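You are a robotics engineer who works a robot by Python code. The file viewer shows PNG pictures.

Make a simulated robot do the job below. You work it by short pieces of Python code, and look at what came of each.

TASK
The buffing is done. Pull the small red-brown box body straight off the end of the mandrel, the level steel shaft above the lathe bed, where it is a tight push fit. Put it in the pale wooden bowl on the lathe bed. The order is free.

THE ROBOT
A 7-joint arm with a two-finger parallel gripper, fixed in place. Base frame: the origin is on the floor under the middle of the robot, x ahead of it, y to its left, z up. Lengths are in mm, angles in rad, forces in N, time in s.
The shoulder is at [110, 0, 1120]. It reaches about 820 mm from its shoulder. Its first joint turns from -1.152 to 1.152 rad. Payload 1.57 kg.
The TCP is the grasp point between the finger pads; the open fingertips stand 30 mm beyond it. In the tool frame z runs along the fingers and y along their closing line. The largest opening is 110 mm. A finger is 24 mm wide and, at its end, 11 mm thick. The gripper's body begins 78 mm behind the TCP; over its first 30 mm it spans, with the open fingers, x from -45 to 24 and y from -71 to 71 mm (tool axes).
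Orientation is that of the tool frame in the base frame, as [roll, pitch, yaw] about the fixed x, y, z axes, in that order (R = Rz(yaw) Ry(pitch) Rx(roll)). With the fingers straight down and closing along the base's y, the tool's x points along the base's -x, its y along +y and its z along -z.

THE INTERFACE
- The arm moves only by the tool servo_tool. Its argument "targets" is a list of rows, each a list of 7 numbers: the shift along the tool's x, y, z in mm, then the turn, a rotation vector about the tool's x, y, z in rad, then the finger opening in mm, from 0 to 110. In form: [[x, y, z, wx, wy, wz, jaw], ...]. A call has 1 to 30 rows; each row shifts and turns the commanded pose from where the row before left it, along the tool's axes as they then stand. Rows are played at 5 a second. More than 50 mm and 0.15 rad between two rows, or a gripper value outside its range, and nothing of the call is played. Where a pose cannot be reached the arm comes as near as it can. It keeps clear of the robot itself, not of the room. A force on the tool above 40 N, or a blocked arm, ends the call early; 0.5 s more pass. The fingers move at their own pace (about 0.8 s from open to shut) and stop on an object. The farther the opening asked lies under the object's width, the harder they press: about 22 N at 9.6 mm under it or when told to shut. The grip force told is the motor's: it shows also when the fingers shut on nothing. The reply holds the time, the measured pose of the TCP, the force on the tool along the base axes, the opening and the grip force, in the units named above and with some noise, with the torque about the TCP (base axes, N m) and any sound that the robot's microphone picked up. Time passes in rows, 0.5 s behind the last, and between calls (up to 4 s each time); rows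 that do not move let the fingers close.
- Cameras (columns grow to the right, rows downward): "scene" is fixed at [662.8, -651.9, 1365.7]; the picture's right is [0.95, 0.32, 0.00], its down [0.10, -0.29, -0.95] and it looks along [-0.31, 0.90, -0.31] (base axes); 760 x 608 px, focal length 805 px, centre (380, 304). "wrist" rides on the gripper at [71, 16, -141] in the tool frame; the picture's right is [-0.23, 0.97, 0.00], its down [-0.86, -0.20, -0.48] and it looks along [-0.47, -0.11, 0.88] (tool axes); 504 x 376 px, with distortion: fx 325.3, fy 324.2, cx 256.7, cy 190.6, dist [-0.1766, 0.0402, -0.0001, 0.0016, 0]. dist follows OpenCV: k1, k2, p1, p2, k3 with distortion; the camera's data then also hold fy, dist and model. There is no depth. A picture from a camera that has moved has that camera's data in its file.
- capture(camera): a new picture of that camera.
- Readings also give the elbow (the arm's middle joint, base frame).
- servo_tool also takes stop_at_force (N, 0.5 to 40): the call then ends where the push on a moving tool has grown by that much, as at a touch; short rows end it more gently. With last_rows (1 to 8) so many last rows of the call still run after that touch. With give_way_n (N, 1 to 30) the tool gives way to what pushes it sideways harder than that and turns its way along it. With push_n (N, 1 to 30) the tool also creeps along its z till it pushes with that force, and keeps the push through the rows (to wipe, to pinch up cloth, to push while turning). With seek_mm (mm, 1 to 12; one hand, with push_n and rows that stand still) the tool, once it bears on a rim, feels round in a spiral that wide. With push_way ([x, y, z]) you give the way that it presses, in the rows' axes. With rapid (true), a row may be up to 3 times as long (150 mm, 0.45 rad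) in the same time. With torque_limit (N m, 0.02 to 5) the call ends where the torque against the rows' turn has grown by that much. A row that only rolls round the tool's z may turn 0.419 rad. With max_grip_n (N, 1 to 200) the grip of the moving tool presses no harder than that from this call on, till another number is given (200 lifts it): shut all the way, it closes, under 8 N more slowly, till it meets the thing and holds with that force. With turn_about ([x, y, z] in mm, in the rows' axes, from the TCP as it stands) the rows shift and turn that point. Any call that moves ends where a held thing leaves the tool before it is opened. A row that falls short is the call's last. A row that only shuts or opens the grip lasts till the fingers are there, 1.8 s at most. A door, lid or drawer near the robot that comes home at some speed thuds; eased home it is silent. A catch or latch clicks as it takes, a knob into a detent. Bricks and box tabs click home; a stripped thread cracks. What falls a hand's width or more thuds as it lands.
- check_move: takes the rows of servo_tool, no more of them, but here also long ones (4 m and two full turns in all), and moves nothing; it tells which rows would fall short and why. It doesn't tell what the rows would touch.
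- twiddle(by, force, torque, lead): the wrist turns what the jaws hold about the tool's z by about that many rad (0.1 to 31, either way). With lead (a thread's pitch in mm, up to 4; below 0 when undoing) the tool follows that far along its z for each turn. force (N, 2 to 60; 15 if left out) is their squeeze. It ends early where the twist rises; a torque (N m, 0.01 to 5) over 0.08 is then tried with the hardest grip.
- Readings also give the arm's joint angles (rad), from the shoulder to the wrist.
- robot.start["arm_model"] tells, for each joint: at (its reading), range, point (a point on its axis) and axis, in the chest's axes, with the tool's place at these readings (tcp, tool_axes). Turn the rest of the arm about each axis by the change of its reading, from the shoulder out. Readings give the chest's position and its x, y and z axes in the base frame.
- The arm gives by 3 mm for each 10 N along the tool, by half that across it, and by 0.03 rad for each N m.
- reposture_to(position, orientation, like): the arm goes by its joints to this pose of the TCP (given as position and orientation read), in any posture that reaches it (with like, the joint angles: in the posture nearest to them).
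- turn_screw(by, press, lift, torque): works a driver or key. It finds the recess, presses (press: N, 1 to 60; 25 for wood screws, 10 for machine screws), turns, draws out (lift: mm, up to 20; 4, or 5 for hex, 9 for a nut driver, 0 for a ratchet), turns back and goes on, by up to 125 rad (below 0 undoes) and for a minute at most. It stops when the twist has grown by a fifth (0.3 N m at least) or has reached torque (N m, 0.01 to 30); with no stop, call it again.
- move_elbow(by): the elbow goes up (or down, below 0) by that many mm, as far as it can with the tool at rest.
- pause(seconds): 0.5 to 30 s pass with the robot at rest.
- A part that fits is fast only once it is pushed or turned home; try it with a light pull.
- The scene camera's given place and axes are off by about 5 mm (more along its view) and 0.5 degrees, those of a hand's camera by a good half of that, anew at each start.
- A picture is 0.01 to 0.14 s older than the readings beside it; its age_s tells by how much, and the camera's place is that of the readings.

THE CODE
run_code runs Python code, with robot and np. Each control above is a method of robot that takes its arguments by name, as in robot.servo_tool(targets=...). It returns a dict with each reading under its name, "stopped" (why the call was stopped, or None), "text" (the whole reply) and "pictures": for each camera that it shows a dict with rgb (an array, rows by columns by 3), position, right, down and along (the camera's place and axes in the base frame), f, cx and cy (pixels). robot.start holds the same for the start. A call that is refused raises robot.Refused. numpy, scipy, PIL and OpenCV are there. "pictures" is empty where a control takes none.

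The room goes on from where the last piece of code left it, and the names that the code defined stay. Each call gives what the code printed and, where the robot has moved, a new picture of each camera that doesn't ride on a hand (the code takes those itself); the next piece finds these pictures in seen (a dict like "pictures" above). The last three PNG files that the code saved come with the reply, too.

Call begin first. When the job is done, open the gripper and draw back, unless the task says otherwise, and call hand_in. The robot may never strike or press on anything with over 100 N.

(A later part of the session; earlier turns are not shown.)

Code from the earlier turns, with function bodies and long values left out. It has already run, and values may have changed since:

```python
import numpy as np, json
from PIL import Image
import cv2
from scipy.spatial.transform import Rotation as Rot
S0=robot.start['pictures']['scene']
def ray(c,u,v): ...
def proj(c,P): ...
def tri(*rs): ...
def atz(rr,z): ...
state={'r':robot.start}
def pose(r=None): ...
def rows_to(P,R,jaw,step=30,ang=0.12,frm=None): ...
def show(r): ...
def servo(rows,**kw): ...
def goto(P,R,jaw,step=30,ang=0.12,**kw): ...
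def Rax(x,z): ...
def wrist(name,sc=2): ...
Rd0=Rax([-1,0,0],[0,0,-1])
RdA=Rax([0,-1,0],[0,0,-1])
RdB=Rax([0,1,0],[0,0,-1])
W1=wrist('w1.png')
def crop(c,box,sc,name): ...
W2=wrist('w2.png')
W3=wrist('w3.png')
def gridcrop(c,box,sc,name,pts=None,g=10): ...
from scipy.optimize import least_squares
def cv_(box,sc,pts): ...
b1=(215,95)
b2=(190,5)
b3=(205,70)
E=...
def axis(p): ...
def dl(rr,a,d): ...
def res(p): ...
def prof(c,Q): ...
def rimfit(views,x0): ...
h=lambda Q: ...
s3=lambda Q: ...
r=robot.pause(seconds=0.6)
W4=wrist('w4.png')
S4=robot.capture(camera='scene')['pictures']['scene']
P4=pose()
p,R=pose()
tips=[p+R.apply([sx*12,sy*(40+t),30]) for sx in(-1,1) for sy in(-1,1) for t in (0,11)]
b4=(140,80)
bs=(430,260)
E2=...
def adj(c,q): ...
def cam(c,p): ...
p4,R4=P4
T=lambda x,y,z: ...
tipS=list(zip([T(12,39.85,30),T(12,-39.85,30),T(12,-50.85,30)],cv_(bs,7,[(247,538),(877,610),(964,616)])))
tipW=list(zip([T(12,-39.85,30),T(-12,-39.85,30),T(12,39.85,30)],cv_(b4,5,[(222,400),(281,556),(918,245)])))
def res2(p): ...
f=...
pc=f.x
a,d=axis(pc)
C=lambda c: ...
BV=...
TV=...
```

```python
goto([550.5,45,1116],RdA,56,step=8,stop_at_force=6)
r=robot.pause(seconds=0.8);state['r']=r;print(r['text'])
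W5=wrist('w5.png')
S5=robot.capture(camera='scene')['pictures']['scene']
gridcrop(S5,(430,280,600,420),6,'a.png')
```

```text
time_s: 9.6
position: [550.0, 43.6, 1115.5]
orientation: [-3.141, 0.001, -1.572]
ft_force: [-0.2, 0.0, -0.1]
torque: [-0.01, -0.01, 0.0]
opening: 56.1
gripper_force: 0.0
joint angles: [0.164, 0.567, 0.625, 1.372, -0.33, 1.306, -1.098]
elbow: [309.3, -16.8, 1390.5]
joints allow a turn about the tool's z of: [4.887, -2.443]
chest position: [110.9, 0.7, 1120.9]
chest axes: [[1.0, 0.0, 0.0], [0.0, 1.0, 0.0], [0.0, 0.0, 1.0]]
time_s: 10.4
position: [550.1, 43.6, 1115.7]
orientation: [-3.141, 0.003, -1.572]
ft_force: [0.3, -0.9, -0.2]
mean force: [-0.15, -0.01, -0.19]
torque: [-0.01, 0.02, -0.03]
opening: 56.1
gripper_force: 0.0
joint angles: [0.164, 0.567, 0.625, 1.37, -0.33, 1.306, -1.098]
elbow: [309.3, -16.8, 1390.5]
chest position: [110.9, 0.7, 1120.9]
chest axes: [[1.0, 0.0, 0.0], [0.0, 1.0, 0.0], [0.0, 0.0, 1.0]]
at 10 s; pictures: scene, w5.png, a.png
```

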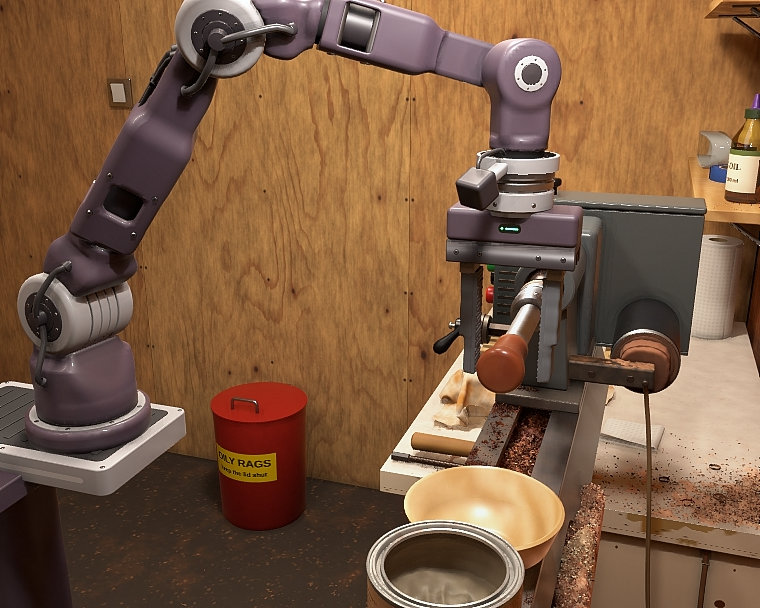

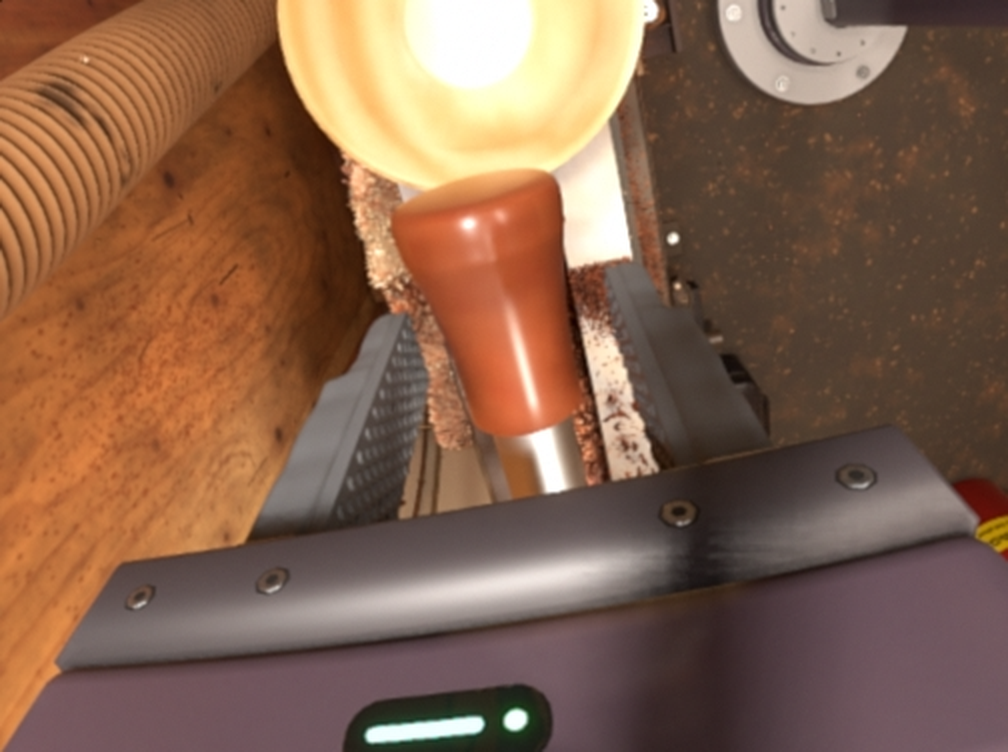

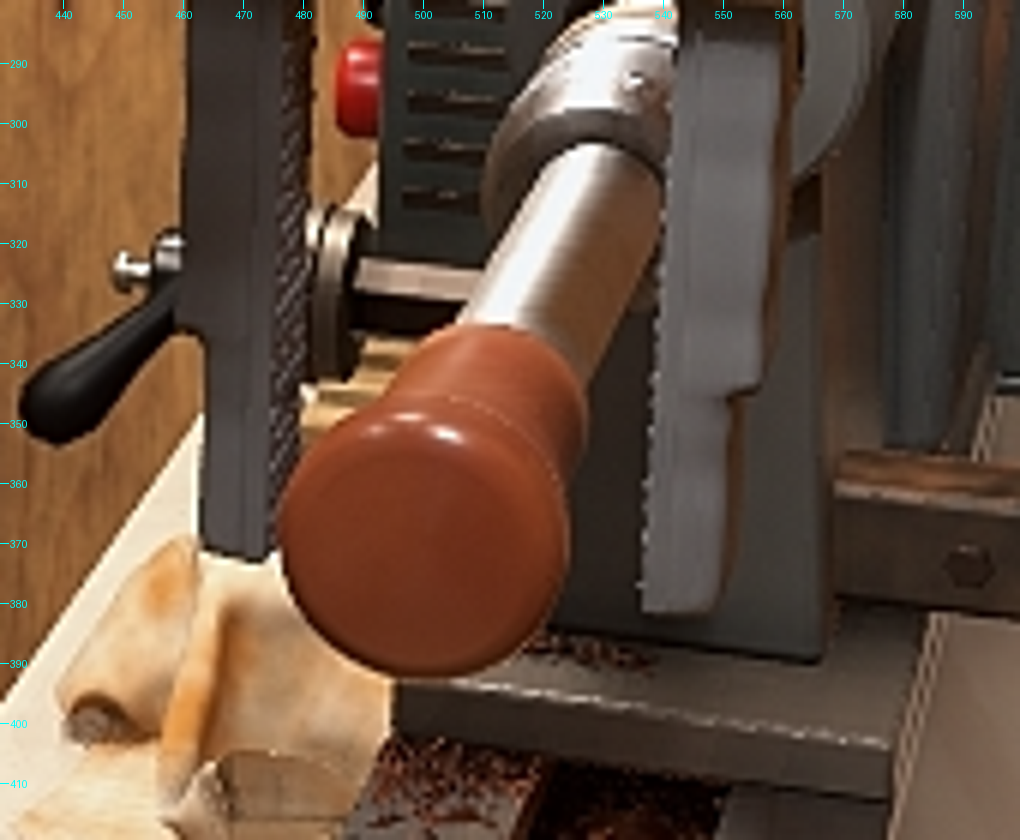

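```python
Z=lambda j,n=1:[[0,0,0,0,0,0,j]]*n
servo([[-1,-0.5,0,0,0,0,44],[0,0,0,0,0,0,38],[0,0,0,0,0,0,34],[0,0,0,0,0,0,30],[0,0,0,0,0,0,26]]+Z(26,3))
servo(Z(0,5))
W6=wrist('w6.png')
```

```text
time_s: 12.5
position: [549.3, 46.5, 1116.9]
orientation: [-3.141, 0.003, -1.572]
ft_force: [0.1, -0.1, 0.5]
mean force: [-0.4, -0.18, -0.02]
torque: [0.01, 0.0, 0.04]
opening: 32.3
gripper_force: 14.8
joint angles: [0.161, 0.569, 0.625, 1.37, -0.33, 1.307, -1.096]
elbow: [308.6, -14.7, 1394.0]
joints allow a turn about the tool's z of: [4.887, -2.443]
chest position: [110.9, 0.7, 1120.9]
chest axes: [[1.0, 0.0, 0.0], [0.0, 1.0, 0.0], [0.0, 0.0, 1.0]]
time_s: 13.7
position: [549.3, 46.5, 1116.9]
orientation: [-3.141, 0.001, -1.572]
ft_force: [-0.8, 0.0, -0.7]
mean force: [0.08, -0.09, -0.13]
torque: [0.0, 0.04, 0.03]
opening: 32.5
gripper_force: 21.3
joint angles: [0.161, 0.567, 0.625, 1.37, -0.33, 1.307, -1.094]
elbow: [308.6, -14.7, 1394.0]
joints allow a turn about the tool's z of: [4.887, -2.443]
chest position: [110.9, 0.7, 1120.9]
chest axes: [[1.0, 0.0, 0.0], [0.0, 1.0, 0.0], [0.0, 0.0, 1.0]]
at 14 s; pictures: scene, w6.png
```

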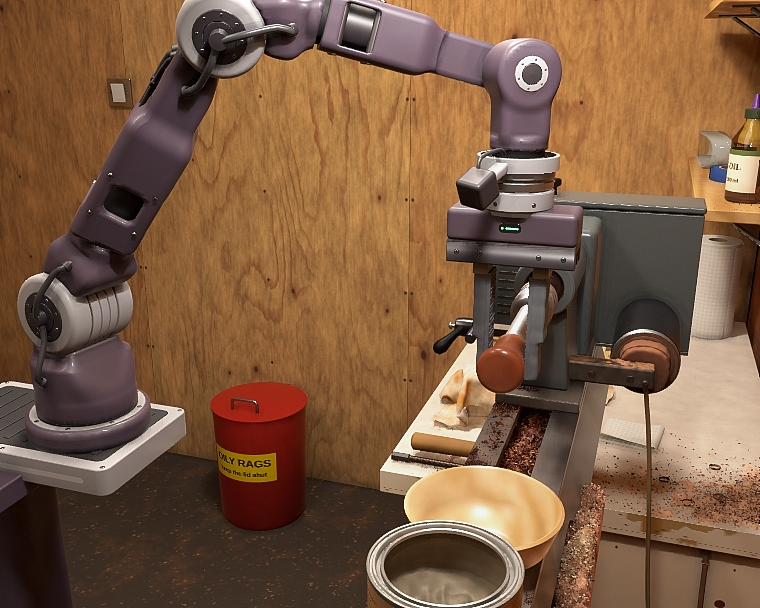

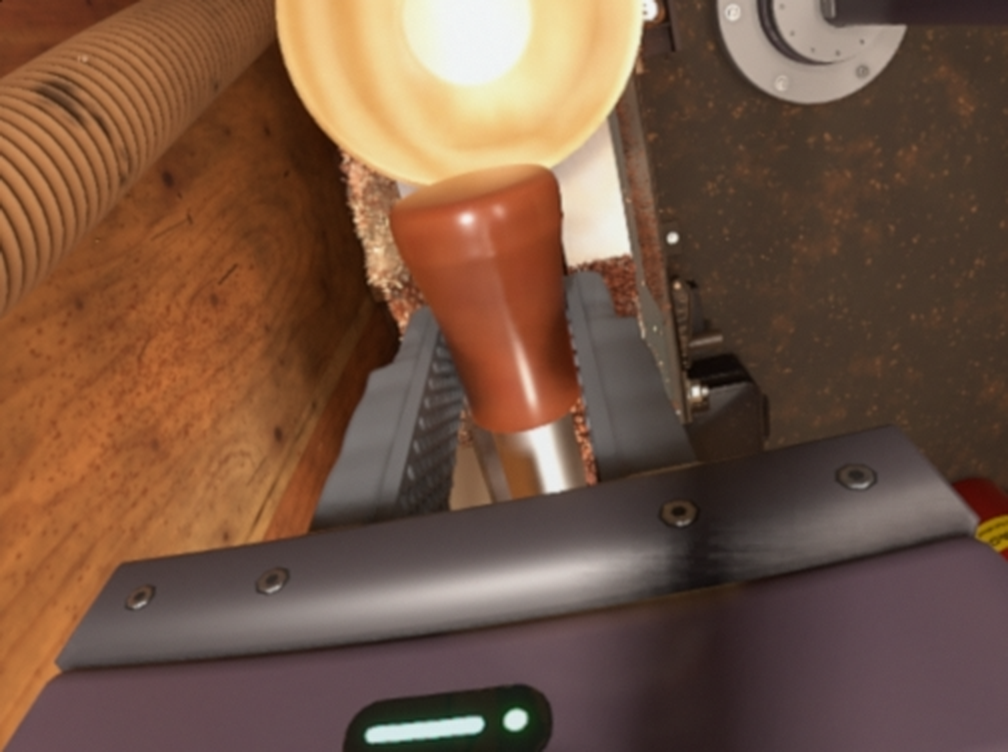

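```python
def brief(r): print(r['stopped'],r['position'],r['orientation'],'F',r.get('mean force',r['ft_force']),'T',r['torque'],r['opening'],r['gripper_force'],[l for l in r['text'].split('\n') if 'sound' in l or 'heard' in l])
def sv(rows,**kw):
    r=robot.servo_tool(targets=rows,**kw);state['r']=r;brief(r);return r
for i in range(4):
    r=sv([[0.7,0,0,0,0,0,0]]*3+Z(0,3))
    if r['stopped'] or abs(r['mean force'][1])>30:break
W7=wrist('w7.png')
```

```text
None [549.3, 46.4, 1117.0] [-3.139, 0.005, -1.573] F [1.51, 5.64, 0.45] T [0.02, 0.04, -0.05] 32.5 21.7 []
None [549.2, 46.3, 1117.0] [-3.138, 0.011, -1.571] F [2.18, 10.67, -0.1] T [0.11, -0.03, 0.01] 32.5 21.7 []
None [549.2, 46.3, 1117.0] [-3.138, 0.012, -1.568] F [0.46, 14.57, 2.48] T [0.13, -0.02, -0.05] 32.5 22.3 []
None [550.3, 44.1, 1117.3] [-3.138, 0.017, -1.564] F [2.34, 16.65, -0.04] T [0.22, -0.03, 0.06] 32.9 21.8 []
at 19 s; pictures: scene, w7.png
```

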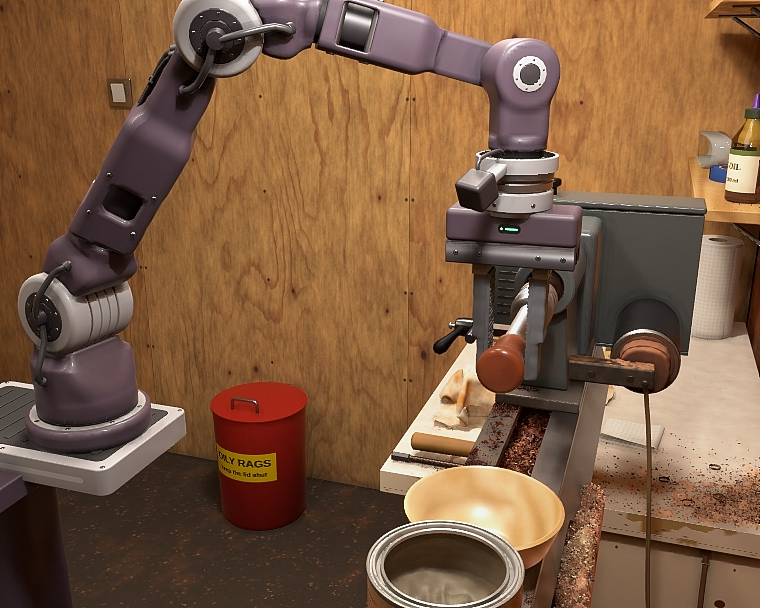

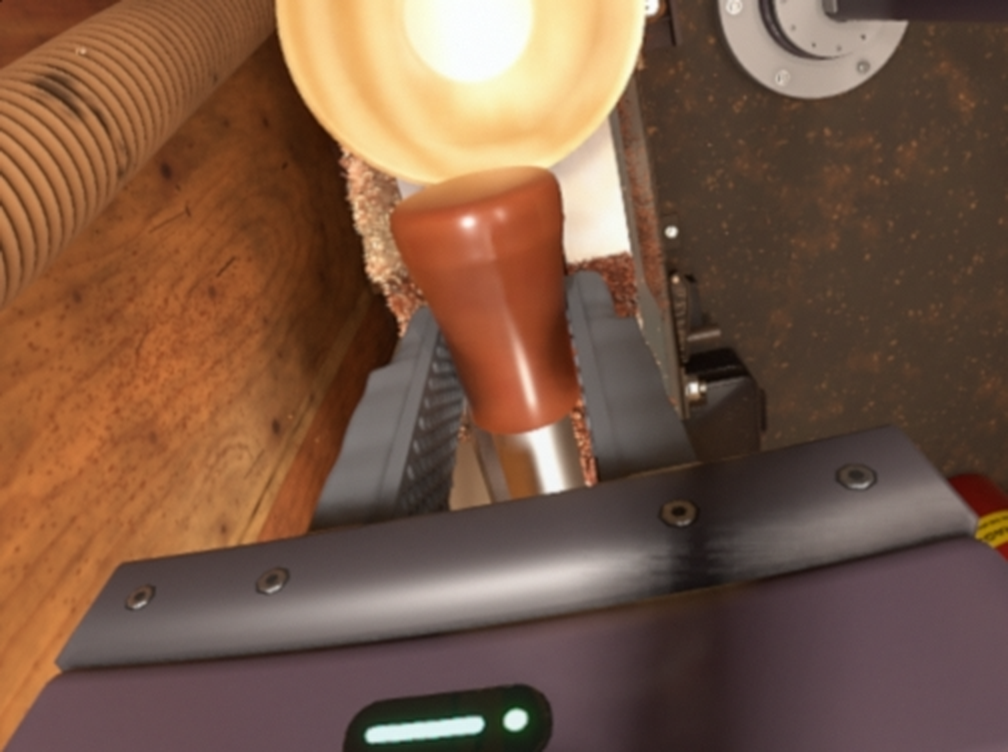

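```python
for i in range(3):
    r=sv([[0.7,0,0,0,0,0,0]]*3+Z(0,3))
    if r['stopped'] or abs(r['mean force'][1])>30 or r['opening']>34.5:break
W8=wrist('w8.png')
im=np.concatenate([c['rgb'][60:260,170:330] for c in (W6,W7,W8)],1)
Image.fromarray(im).resize((im.shape[1]*3,im.shape[0]*3),Image.BICUBIC).save('a.png')
```

```text
None [550.2, 43.5, 1117.0] [-3.138, 0.017, -1.564] F [1.14, 18.4, 0.11] T [0.21, -0.03, 0.03] 32.6 21.7 []
None [550.0, 41.8, 1116.5] [-3.138, 0.017, -1.564] F [0.03, 19.26, 1.95] T [0.25, 0.0, -0.04] 33.5 21.9 []
None [550.5, 38.3, 1115.7] [-3.138, 0.019, -1.564] F [0.75, 19.24, -0.05] T [0.25, -0.01, 0.03] 34.2 21.9 []
at 23 s; pictures: scene, w8.png, a.png
```

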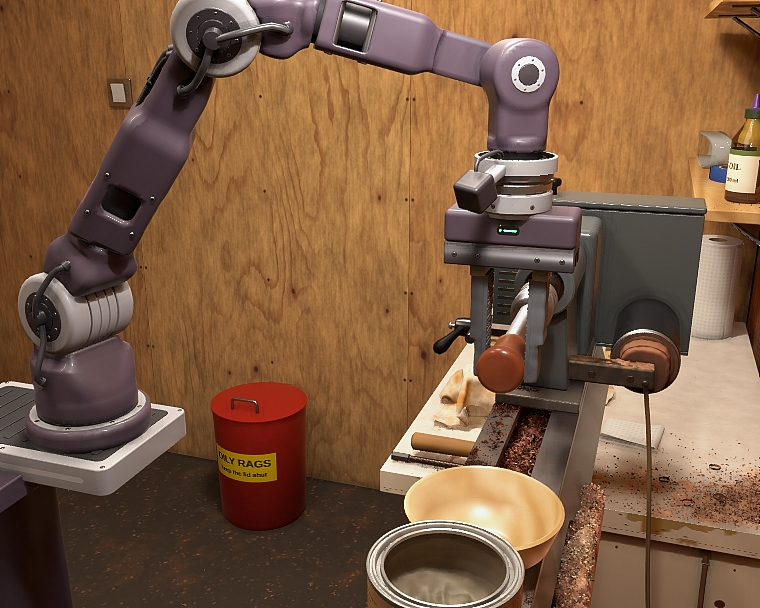

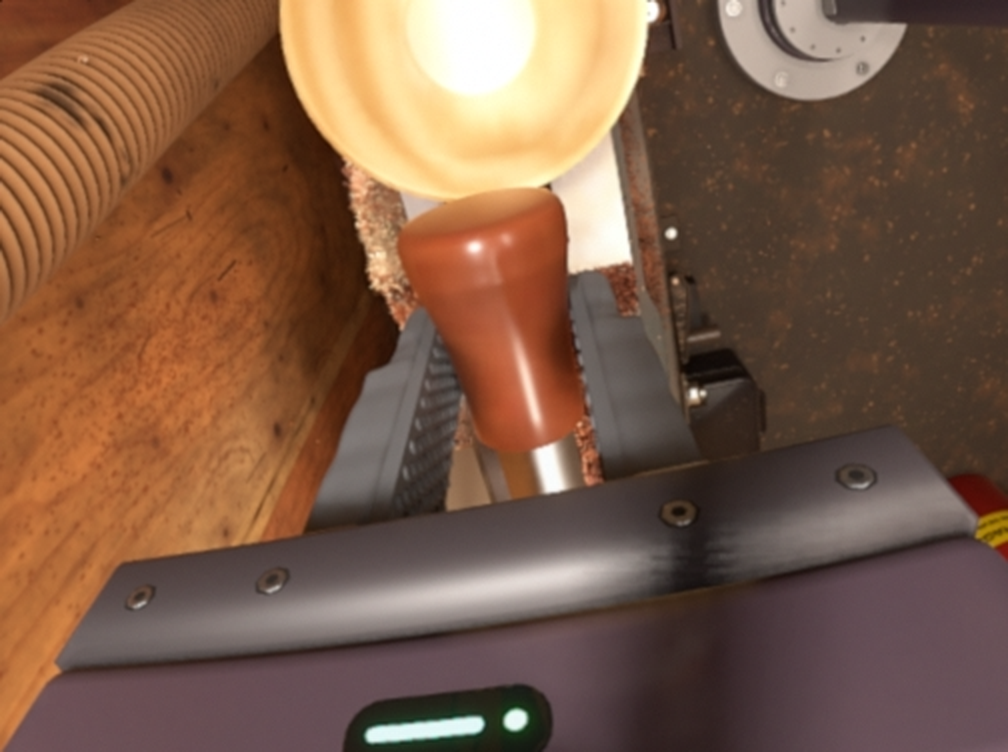

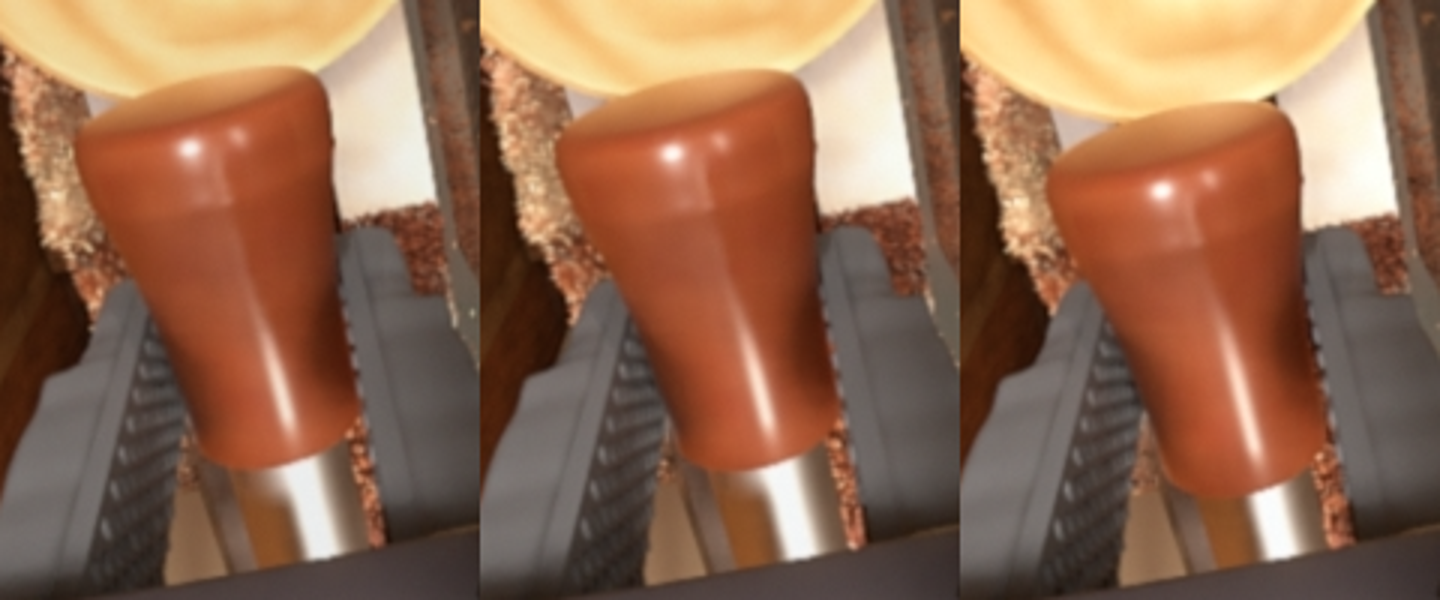

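```python
def boxpos(c):
    im=c['rgb'][365:400,468:512].astype(np.float32).mean(2)
    t=S5['rgb'][370:395,473:507].astype(np.float32).mean(2)
    im=cv2.resize(im,None,fx=5,fy=5,interpolation=cv2.INTER_CUBIC);t=cv2.resize(t,None,fx=5,fy=5,interpolation=cv2.INTER_CUBIC)
    m=cv2.matchTemplate(im,t,cv2.TM_CCOEFF_NORMED);_,v,_,l=cv2.minMaxLoc(m);return (l[0]-25)/5,(l[1]-25)/5,round(v,2)
print(boxpos(seen['scene']))
for i in range(4):
    r=sv([[0.7,0,0,0,0,0,0]]*3+Z(0,3))
    print(boxpos(robot.capture(camera='scene')['pictures']['scene']))
    if r['stopped'] or abs(r['mean force'][1])>30 or r['opening']>38 or abs(r['mean force'][1])<14:break
W9=wrist('w9.png')
```

```text
(0.0, 0.2, 0.91)
None [549.0, 37.0, 1116.2] [-3.139, 0.019, -1.564] F [0.33, 19.86, -0.12] T [0.22, -0.03, 0.01] 35.1 21.8 []
(0.0, 0.2, 0.88)
None [549.2, 35.2, 1116.5] [-3.139, 0.019, -1.564] F [0.39, 19.7, -0.17] T [0.23, 0.0, 0.0] 35.4 21.9 []
(0.0, 0.2, 0.85)
None [550.2, 32.5, 1116.2] [-3.139, 0.019, -1.564] F [0.33, 19.58, -0.12] T [0.22, 0.02, 0.01] 36.3 22.0 []
(-0.2, 0.0, 0.82)
None [551.0, 31.9, 1116.0] [-3.139, 0.019, -1.564] F [-0.13, 19.4, 0.11] T [0.24, -0.02, -0.02] 37.1 21.9 []
(-0.2, 0.0, 0.79)
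at 28 s; pictures: scene, w9.png
```

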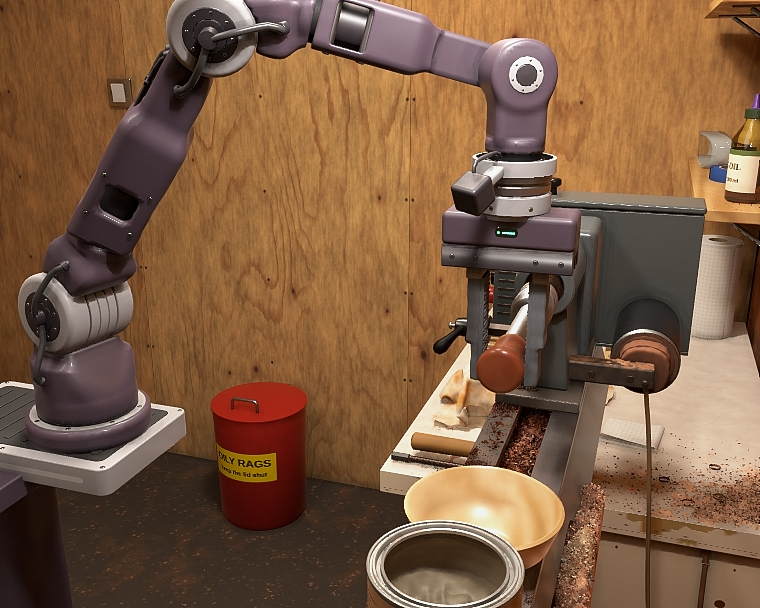

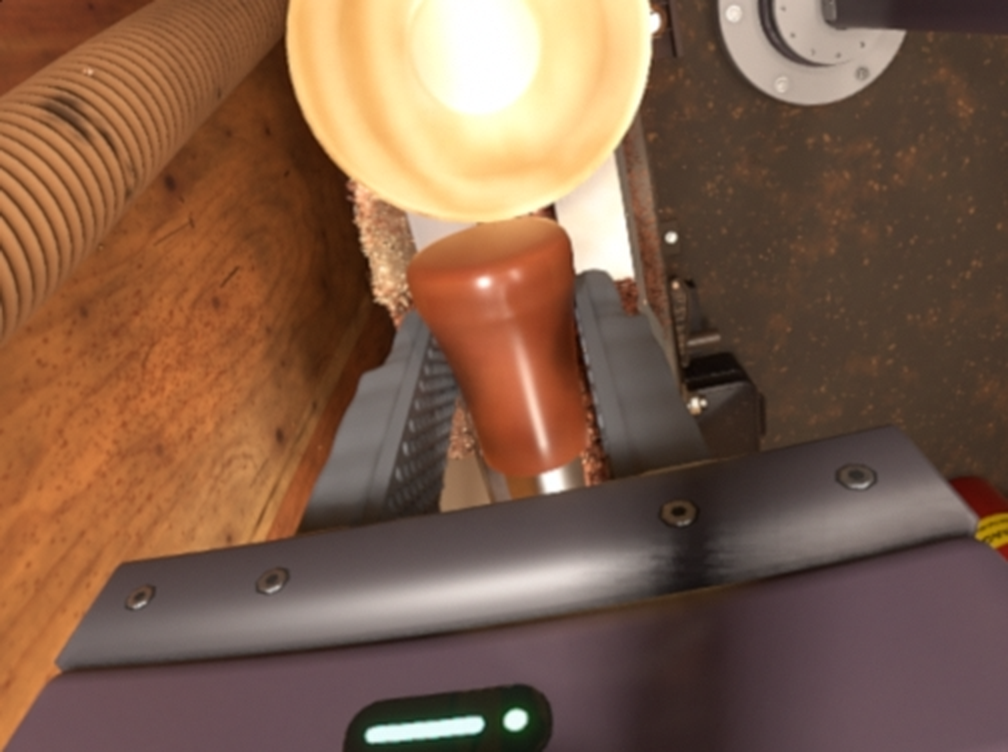

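```python
sv([[-1,0,0,0,0,0,0]]*7+Z(0,3))
sv(Z(52,5))
r=goto([550,80,1106],RdA,52,step=8,stop_at_force=6)
sv([[0,0,0,0,0,0,40],[0,0,0,0,0,0,32],[0,0,0,0,0,0,28]]+Z(28,4))
W10=wrist('w10.png')
S10=robot.capture(camera='scene')['pictures']['scene'];print(boxpos(S10))
gridcrop(S10,(430,280,600,420),6,'a.png')
```

```text
None [551.0, 32.0, 1115.9] [-3.14, 0.004, -1.568] F [1.0, 4.91, -0.19] T [0.02, -0.01, 0.1] 37.1 22.4 []
None [551.0, 32.0, 1115.9] [-3.139, 0.008, -1.567] F [0.01, 0.1, 0.02] T [0.02, 0.03, -0.03] 52.2 0.1 []
time_s: 34.5
position: [549.9, 76.2, 1105.5]
orientation: [3.137, -0.005, -1.575]
ft_force: [0.3, 0.1, -0.6]
torque: [-0.01, 0.01, 0.0]
opening: 52.2
gripper_force: 0.0
joint angles: [0.077, 0.59, 0.614, 1.374, -0.346, 1.288, -1.012]
elbow: [315.1, -0.9, 1387.5]
joints allow a turn about the tool's z of: [4.712, -2.618]
chest position: [110.9, 0.7, 1120.9]
chest axes: [[1.0, 0.0, 0.0], [0.0, 1.0, 0.0], [0.0, 0.0, 1.0]]
None [549.9, 76.3, 1105.5] [3.137, -0.005, -1.575] F [-0.27, -0.03, -0.18] T [0.02, 0.01, 0.0] 28.0 0.1 []
(0.0, 0.0, 0.92)
at 36 s; pictures: scene, w10.png, a.png
```

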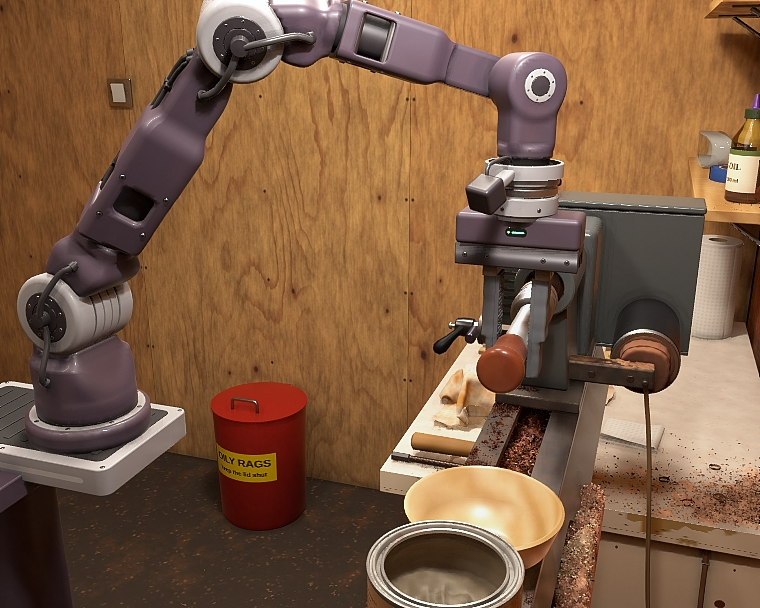

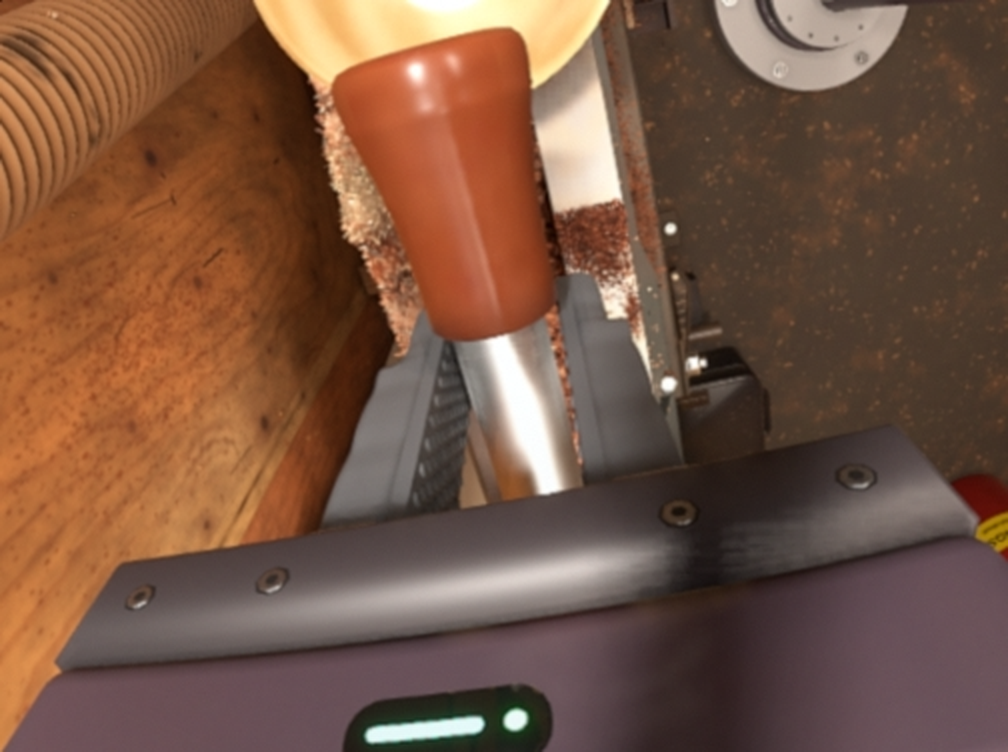

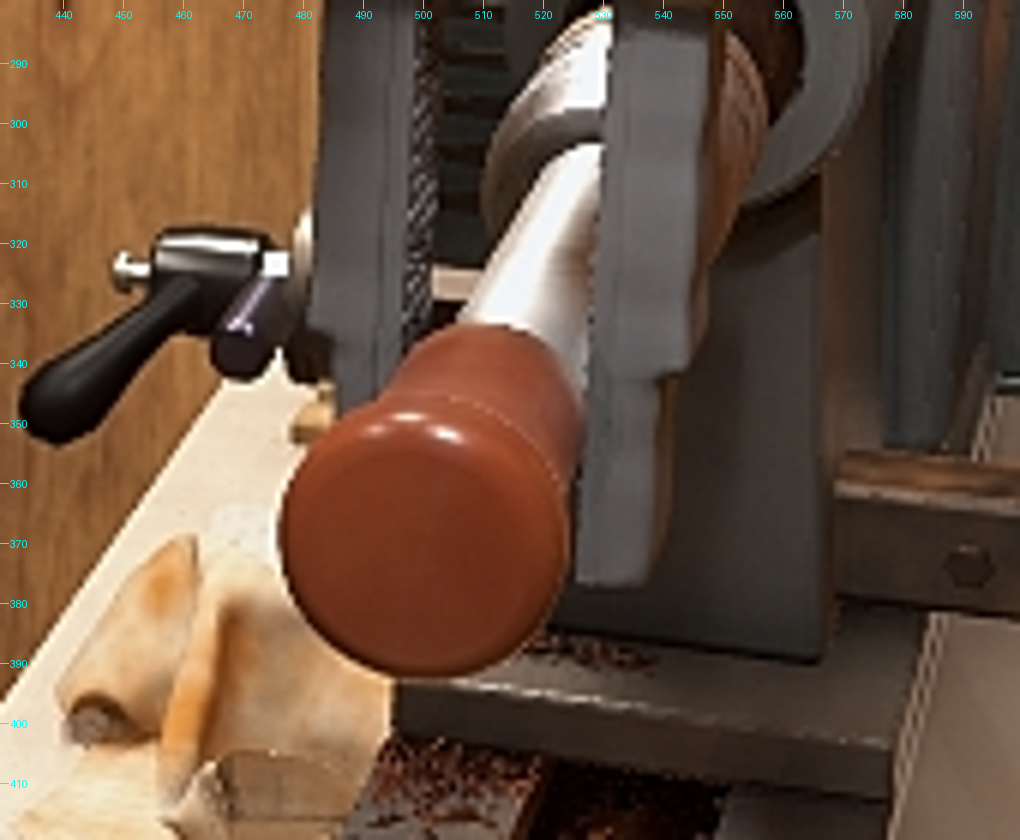

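```python
sv([[0,-0.6,0,0,0,0,24.5]]+Z(24.5,4))
sv(Z(21.3,6))
W11=wrist('w11.png')
```

```text
None [550.1, 77.7, 1104.8] [3.137, -0.005, -1.575] F [0.06, -0.01, 0.18] T [-0.03, -0.02, -0.02] 25.2 0.0 []
None [550.2, 78.5, 1105.4] [3.138, -0.008, -1.572] F [-2.3, -0.79, 0.14] T [-0.01, 0.03, 0.12] 23.6 5.0 []
at 39 s; pictures: scene, w11.png
```

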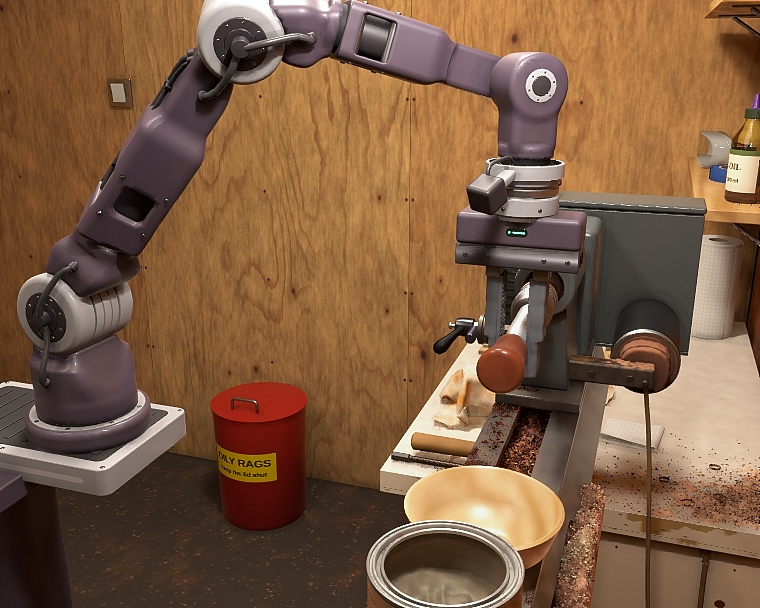

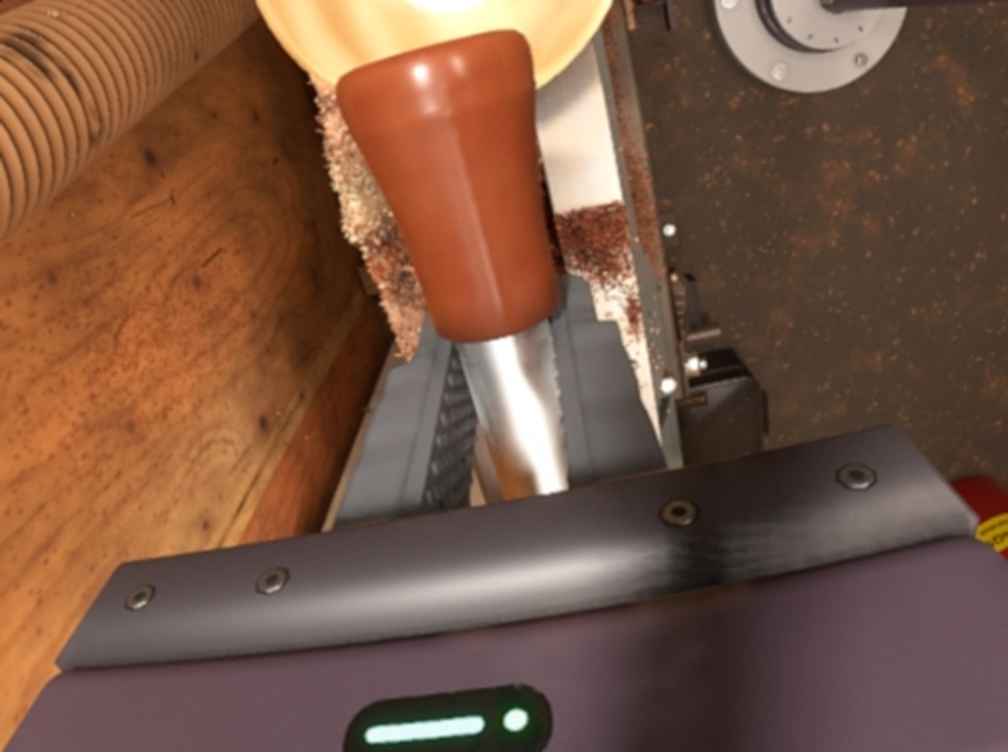

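```python
J=22.8
sv([[0,0.4,0,0,0,0,J]]+Z(J,6))
Fprev=0
for i in range(9):
    r=sv([[0.7,0,0,0,0,0,J]]*3+Z(J,3))
    b=boxpos(robot.capture(camera='scene')['pictures']['scene']);print(b)
    F=r.get('mean force',r['ft_force'])[1]
    if r['stopped'] or F>26 or r['opening']>26 or F<Fprev-3 or abs(b[1])>0.7:break
    Fprev=F
W12=wrist('w12.png')
```

```text
None [550.2, 78.5, 1105.4] [3.137, -0.008, -1.571] F [-2.58, -2.98, 0.24] T [0.05, 0.0, 0.03] 23.0 21.4 []
None [550.2, 78.5, 1105.4] [3.137, -0.008, -1.571] F [-1.12, 2.38, 0.15] T [-0.03, 0.02, 0.05] 23.0 21.6 []
(0.0, 0.0, 0.92)
None [550.2, 78.5, 1105.4] [3.138, -0.008, -1.571] F [0.25, 7.78, -0.35] T [-0.09, 0.01, -0.05] 23.0 22.0 []
(0.0, 0.0, 0.92)
None [550.2, 78.5, 1105.4] [3.138, -0.006, -1.57] F [1.87, 13.02, 0.2] T [-0.17, 0.0, -0.09] 23.0 21.6 []
(0.0, 0.0, 0.92)
None [549.1, 69.1, 1107.0] [3.139, -0.006, -1.573] F [0.61, 9.36, 0.12] T [0.06, 0.01, -0.02] 30.9 18.0 []
(0.0, 0.0, 0.92)
at 46 s; pictures: scene, w12.png
```

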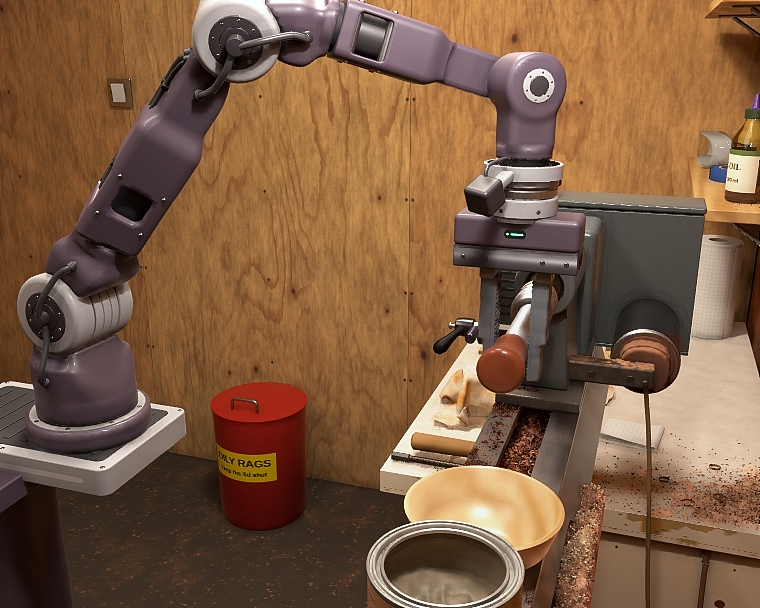

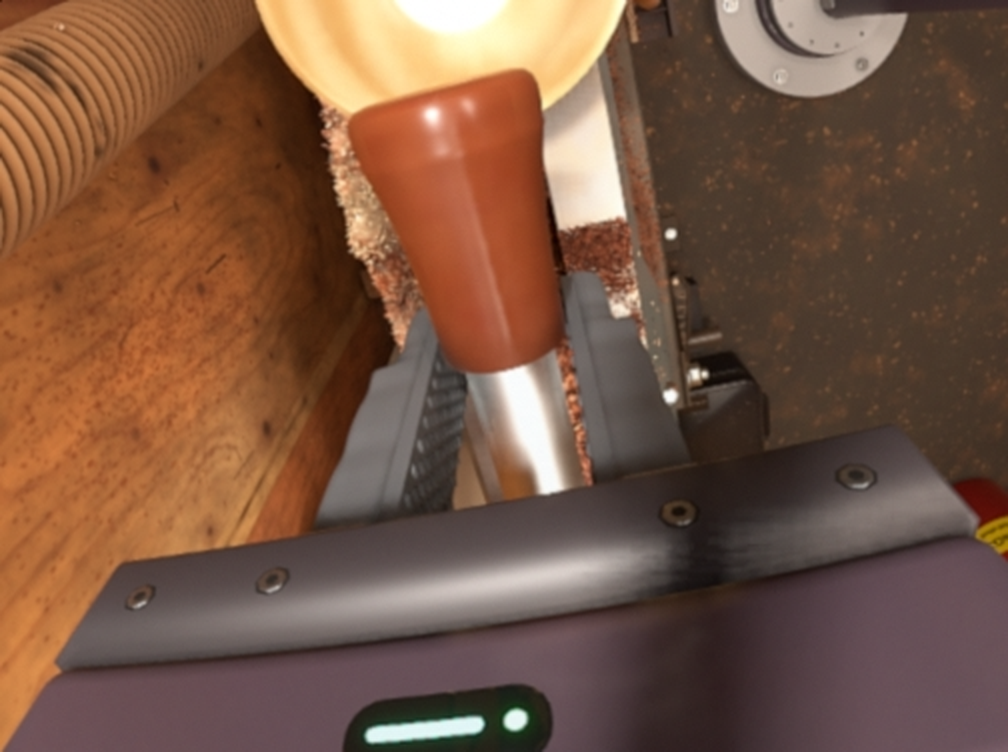

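```python
sv([[-1,0,0,0,0,0,J]]*3+Z(J,2))
sv(Z(50,5))
goto([550,70,1175],RdA,50,step=15)
goto([550,75,1175],Rd0,50)
goto([550,75,1175],RdB,90)
goto([550,90,1125],RdB,90,step=10,stop_at_force=6)
W13=wrist('w13.png')
```

```text
None [549.1, 69.2, 1106.9] [3.14, -0.01, -1.571] F [2.21, -5.71, 1.88] T [0.01, 0.01, 0.05] 30.9 17.6 []
None [549.1, 69.1, 1106.9] [3.14, -0.01, -1.571] F [-0.02, -0.01, -0.01] T [0.03, 0.0, 0.02] 49.8 0.1 []
time_s: 50.4
position: [549.9, 74.2, 1173.1]
orientation: [3.141, -0.002, -1.573]
ft_force: [-0.1, 0.4, 0.6]
torque: [0.0, -0.01, -0.04]
opening: 49.8
gripper_force: 0.1
joint angles: [0.065, 0.571, 0.644, 1.127, -0.33, 1.545, -1.059]
elbow: [312.1, 4.3, 1390.4]
joints allow a turn about the tool's z of: [4.538, -2.443]
chest position: [110.9, 0.7, 1120.9]
chest axes: [[1.0, 0.0, 0.0], [0.0, 1.0, 0.0], [0.0, 0.0, 1.0]]
time_s: 53.7
position: [552.2, 74.7, 1175.2]
orientation: [3.141, 0.0, 3.136]
ft_force: [-0.3, 0.2, -0.9]
torque: [-0.03, 0.03, 0.0]
opening: 49.8
gripper_force: 0.0
joint angles: [-0.129, 0.55, 0.278, 1.073, -0.145, 1.536, 0.379]
elbow: [304.2, 32.9, 1390.4]
joints allow a turn about the tool's z of: [2.967, -4.014]
chest position: [110.9, 0.7, 1120.9]
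chest axes: [[1.0, 0.0, 0.0], [0.0, 1.0, 0.0], [0.0, 0.0, 1.0]]
time_s: 56.9
position: [548.6, 75.4, 1174.8]
orientation: [-3.14, -0.002, 1.567]
ft_force: [0.3, -0.8, -0.3]
torque: [0.0, 0.03, 0.01]
opening: 89.9
gripper_force: 0.0
joint angles: [-0.307, 0.555, -0.073, 1.045, 0.04, 1.545, 1.819]
elbow: [303.7, 57.9, 1393.0]
joints allow a turn about the tool's z of: [1.396, -5.585]
chest position: [110.9, 0.7, 1120.9]
chest axes: [[1.0, 0.0, 0.0], [0.0, 1.0, 0.0], [0.0, 0.0, 1.0]]
time_s: 59.4
position: [549.4, 88.9, 1123.8]
orientation: [3.141, 0.0, 1.579]
ft_force: [-0.2, 0.2, -0.1]
torque: [-0.02, -0.03, -0.02]
opening: 89.9
gripper_force: 0.1
joint angles: [-0.353, 0.569, -0.087, 1.225, 0.051, 1.349, 1.829]
elbow: [303.8, 67.4, 1387.1]
joints allow a turn about the tool's z of: [1.396, -5.76]
chest position: [110.9, 0.7, 1120.9]
chest axes: [[1.0, 0.0, 0.0], [0.0, 1.0, 0.0], [0.0, 0.0, 1.0]]
at 59 s; pictures: scene, w13.png
```

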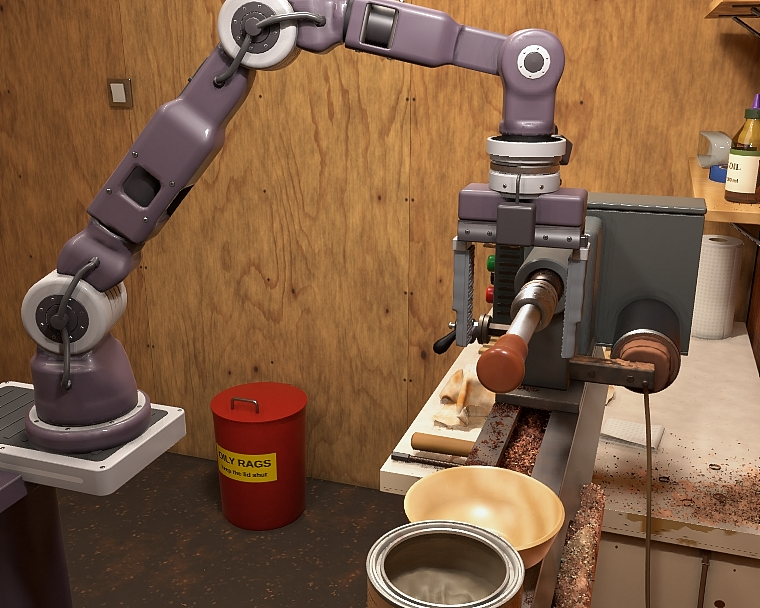

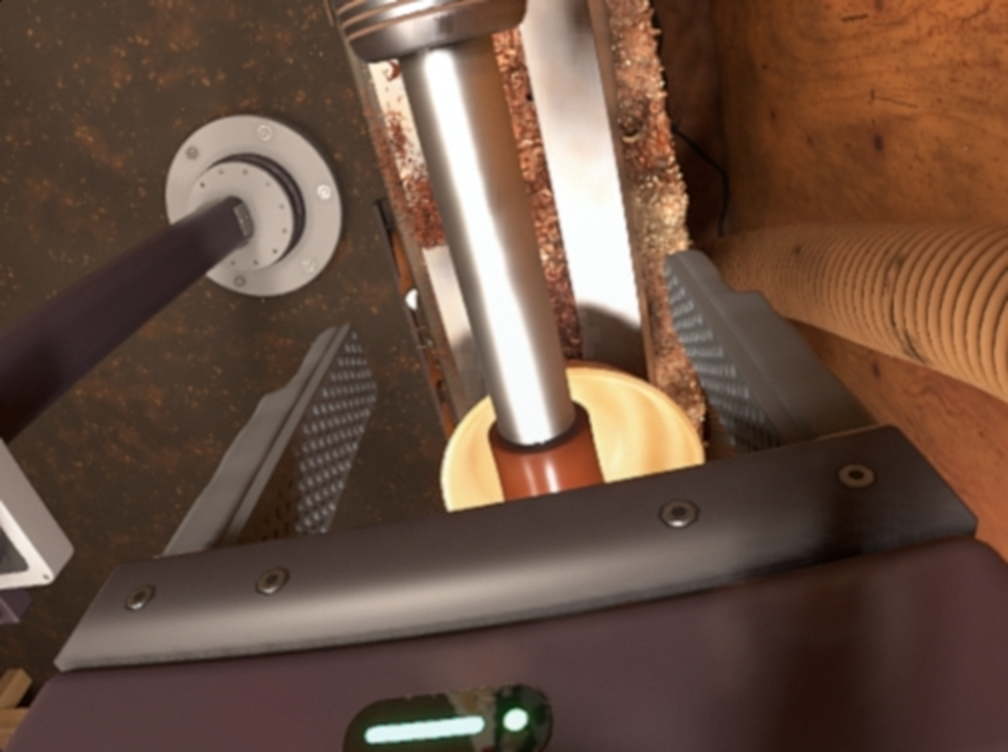

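```python
goto([550,60,1104],RdB,90,step=10,stop_at_force=6)
W14=wrist('w14.png')
gridcrop(W14,(205,140,325,250),9,'a.png')
gridcrop(W13,(225,180,315,255),10,'b.png')
```

```text
time_s: 61.4
position: [549.4, 59.6, 1104.9]
orientation: [-3.138, -0.001, 1.572]
ft_force: [0.7, 0.1, 0.5]
torque: [0.01, -0.01, 0.02]
opening: 89.9
gripper_force: 0.0
joint angles: [-0.297, 0.569, -0.103, 1.306, 0.061, 1.271, 1.763]
elbow: [303.7, 57.1, 1388.0]
joints allow a turn about the tool's z of: [1.745, -5.76]
chest position: [110.9, 0.7, 1120.9]
chest axes: [[1.0, 0.0, 0.0], [0.0, 1.0, 0.0], [0.0, 0.0, 1.0]]
at 61 s; pictures: scene, w14.png, a.png, b.png
```

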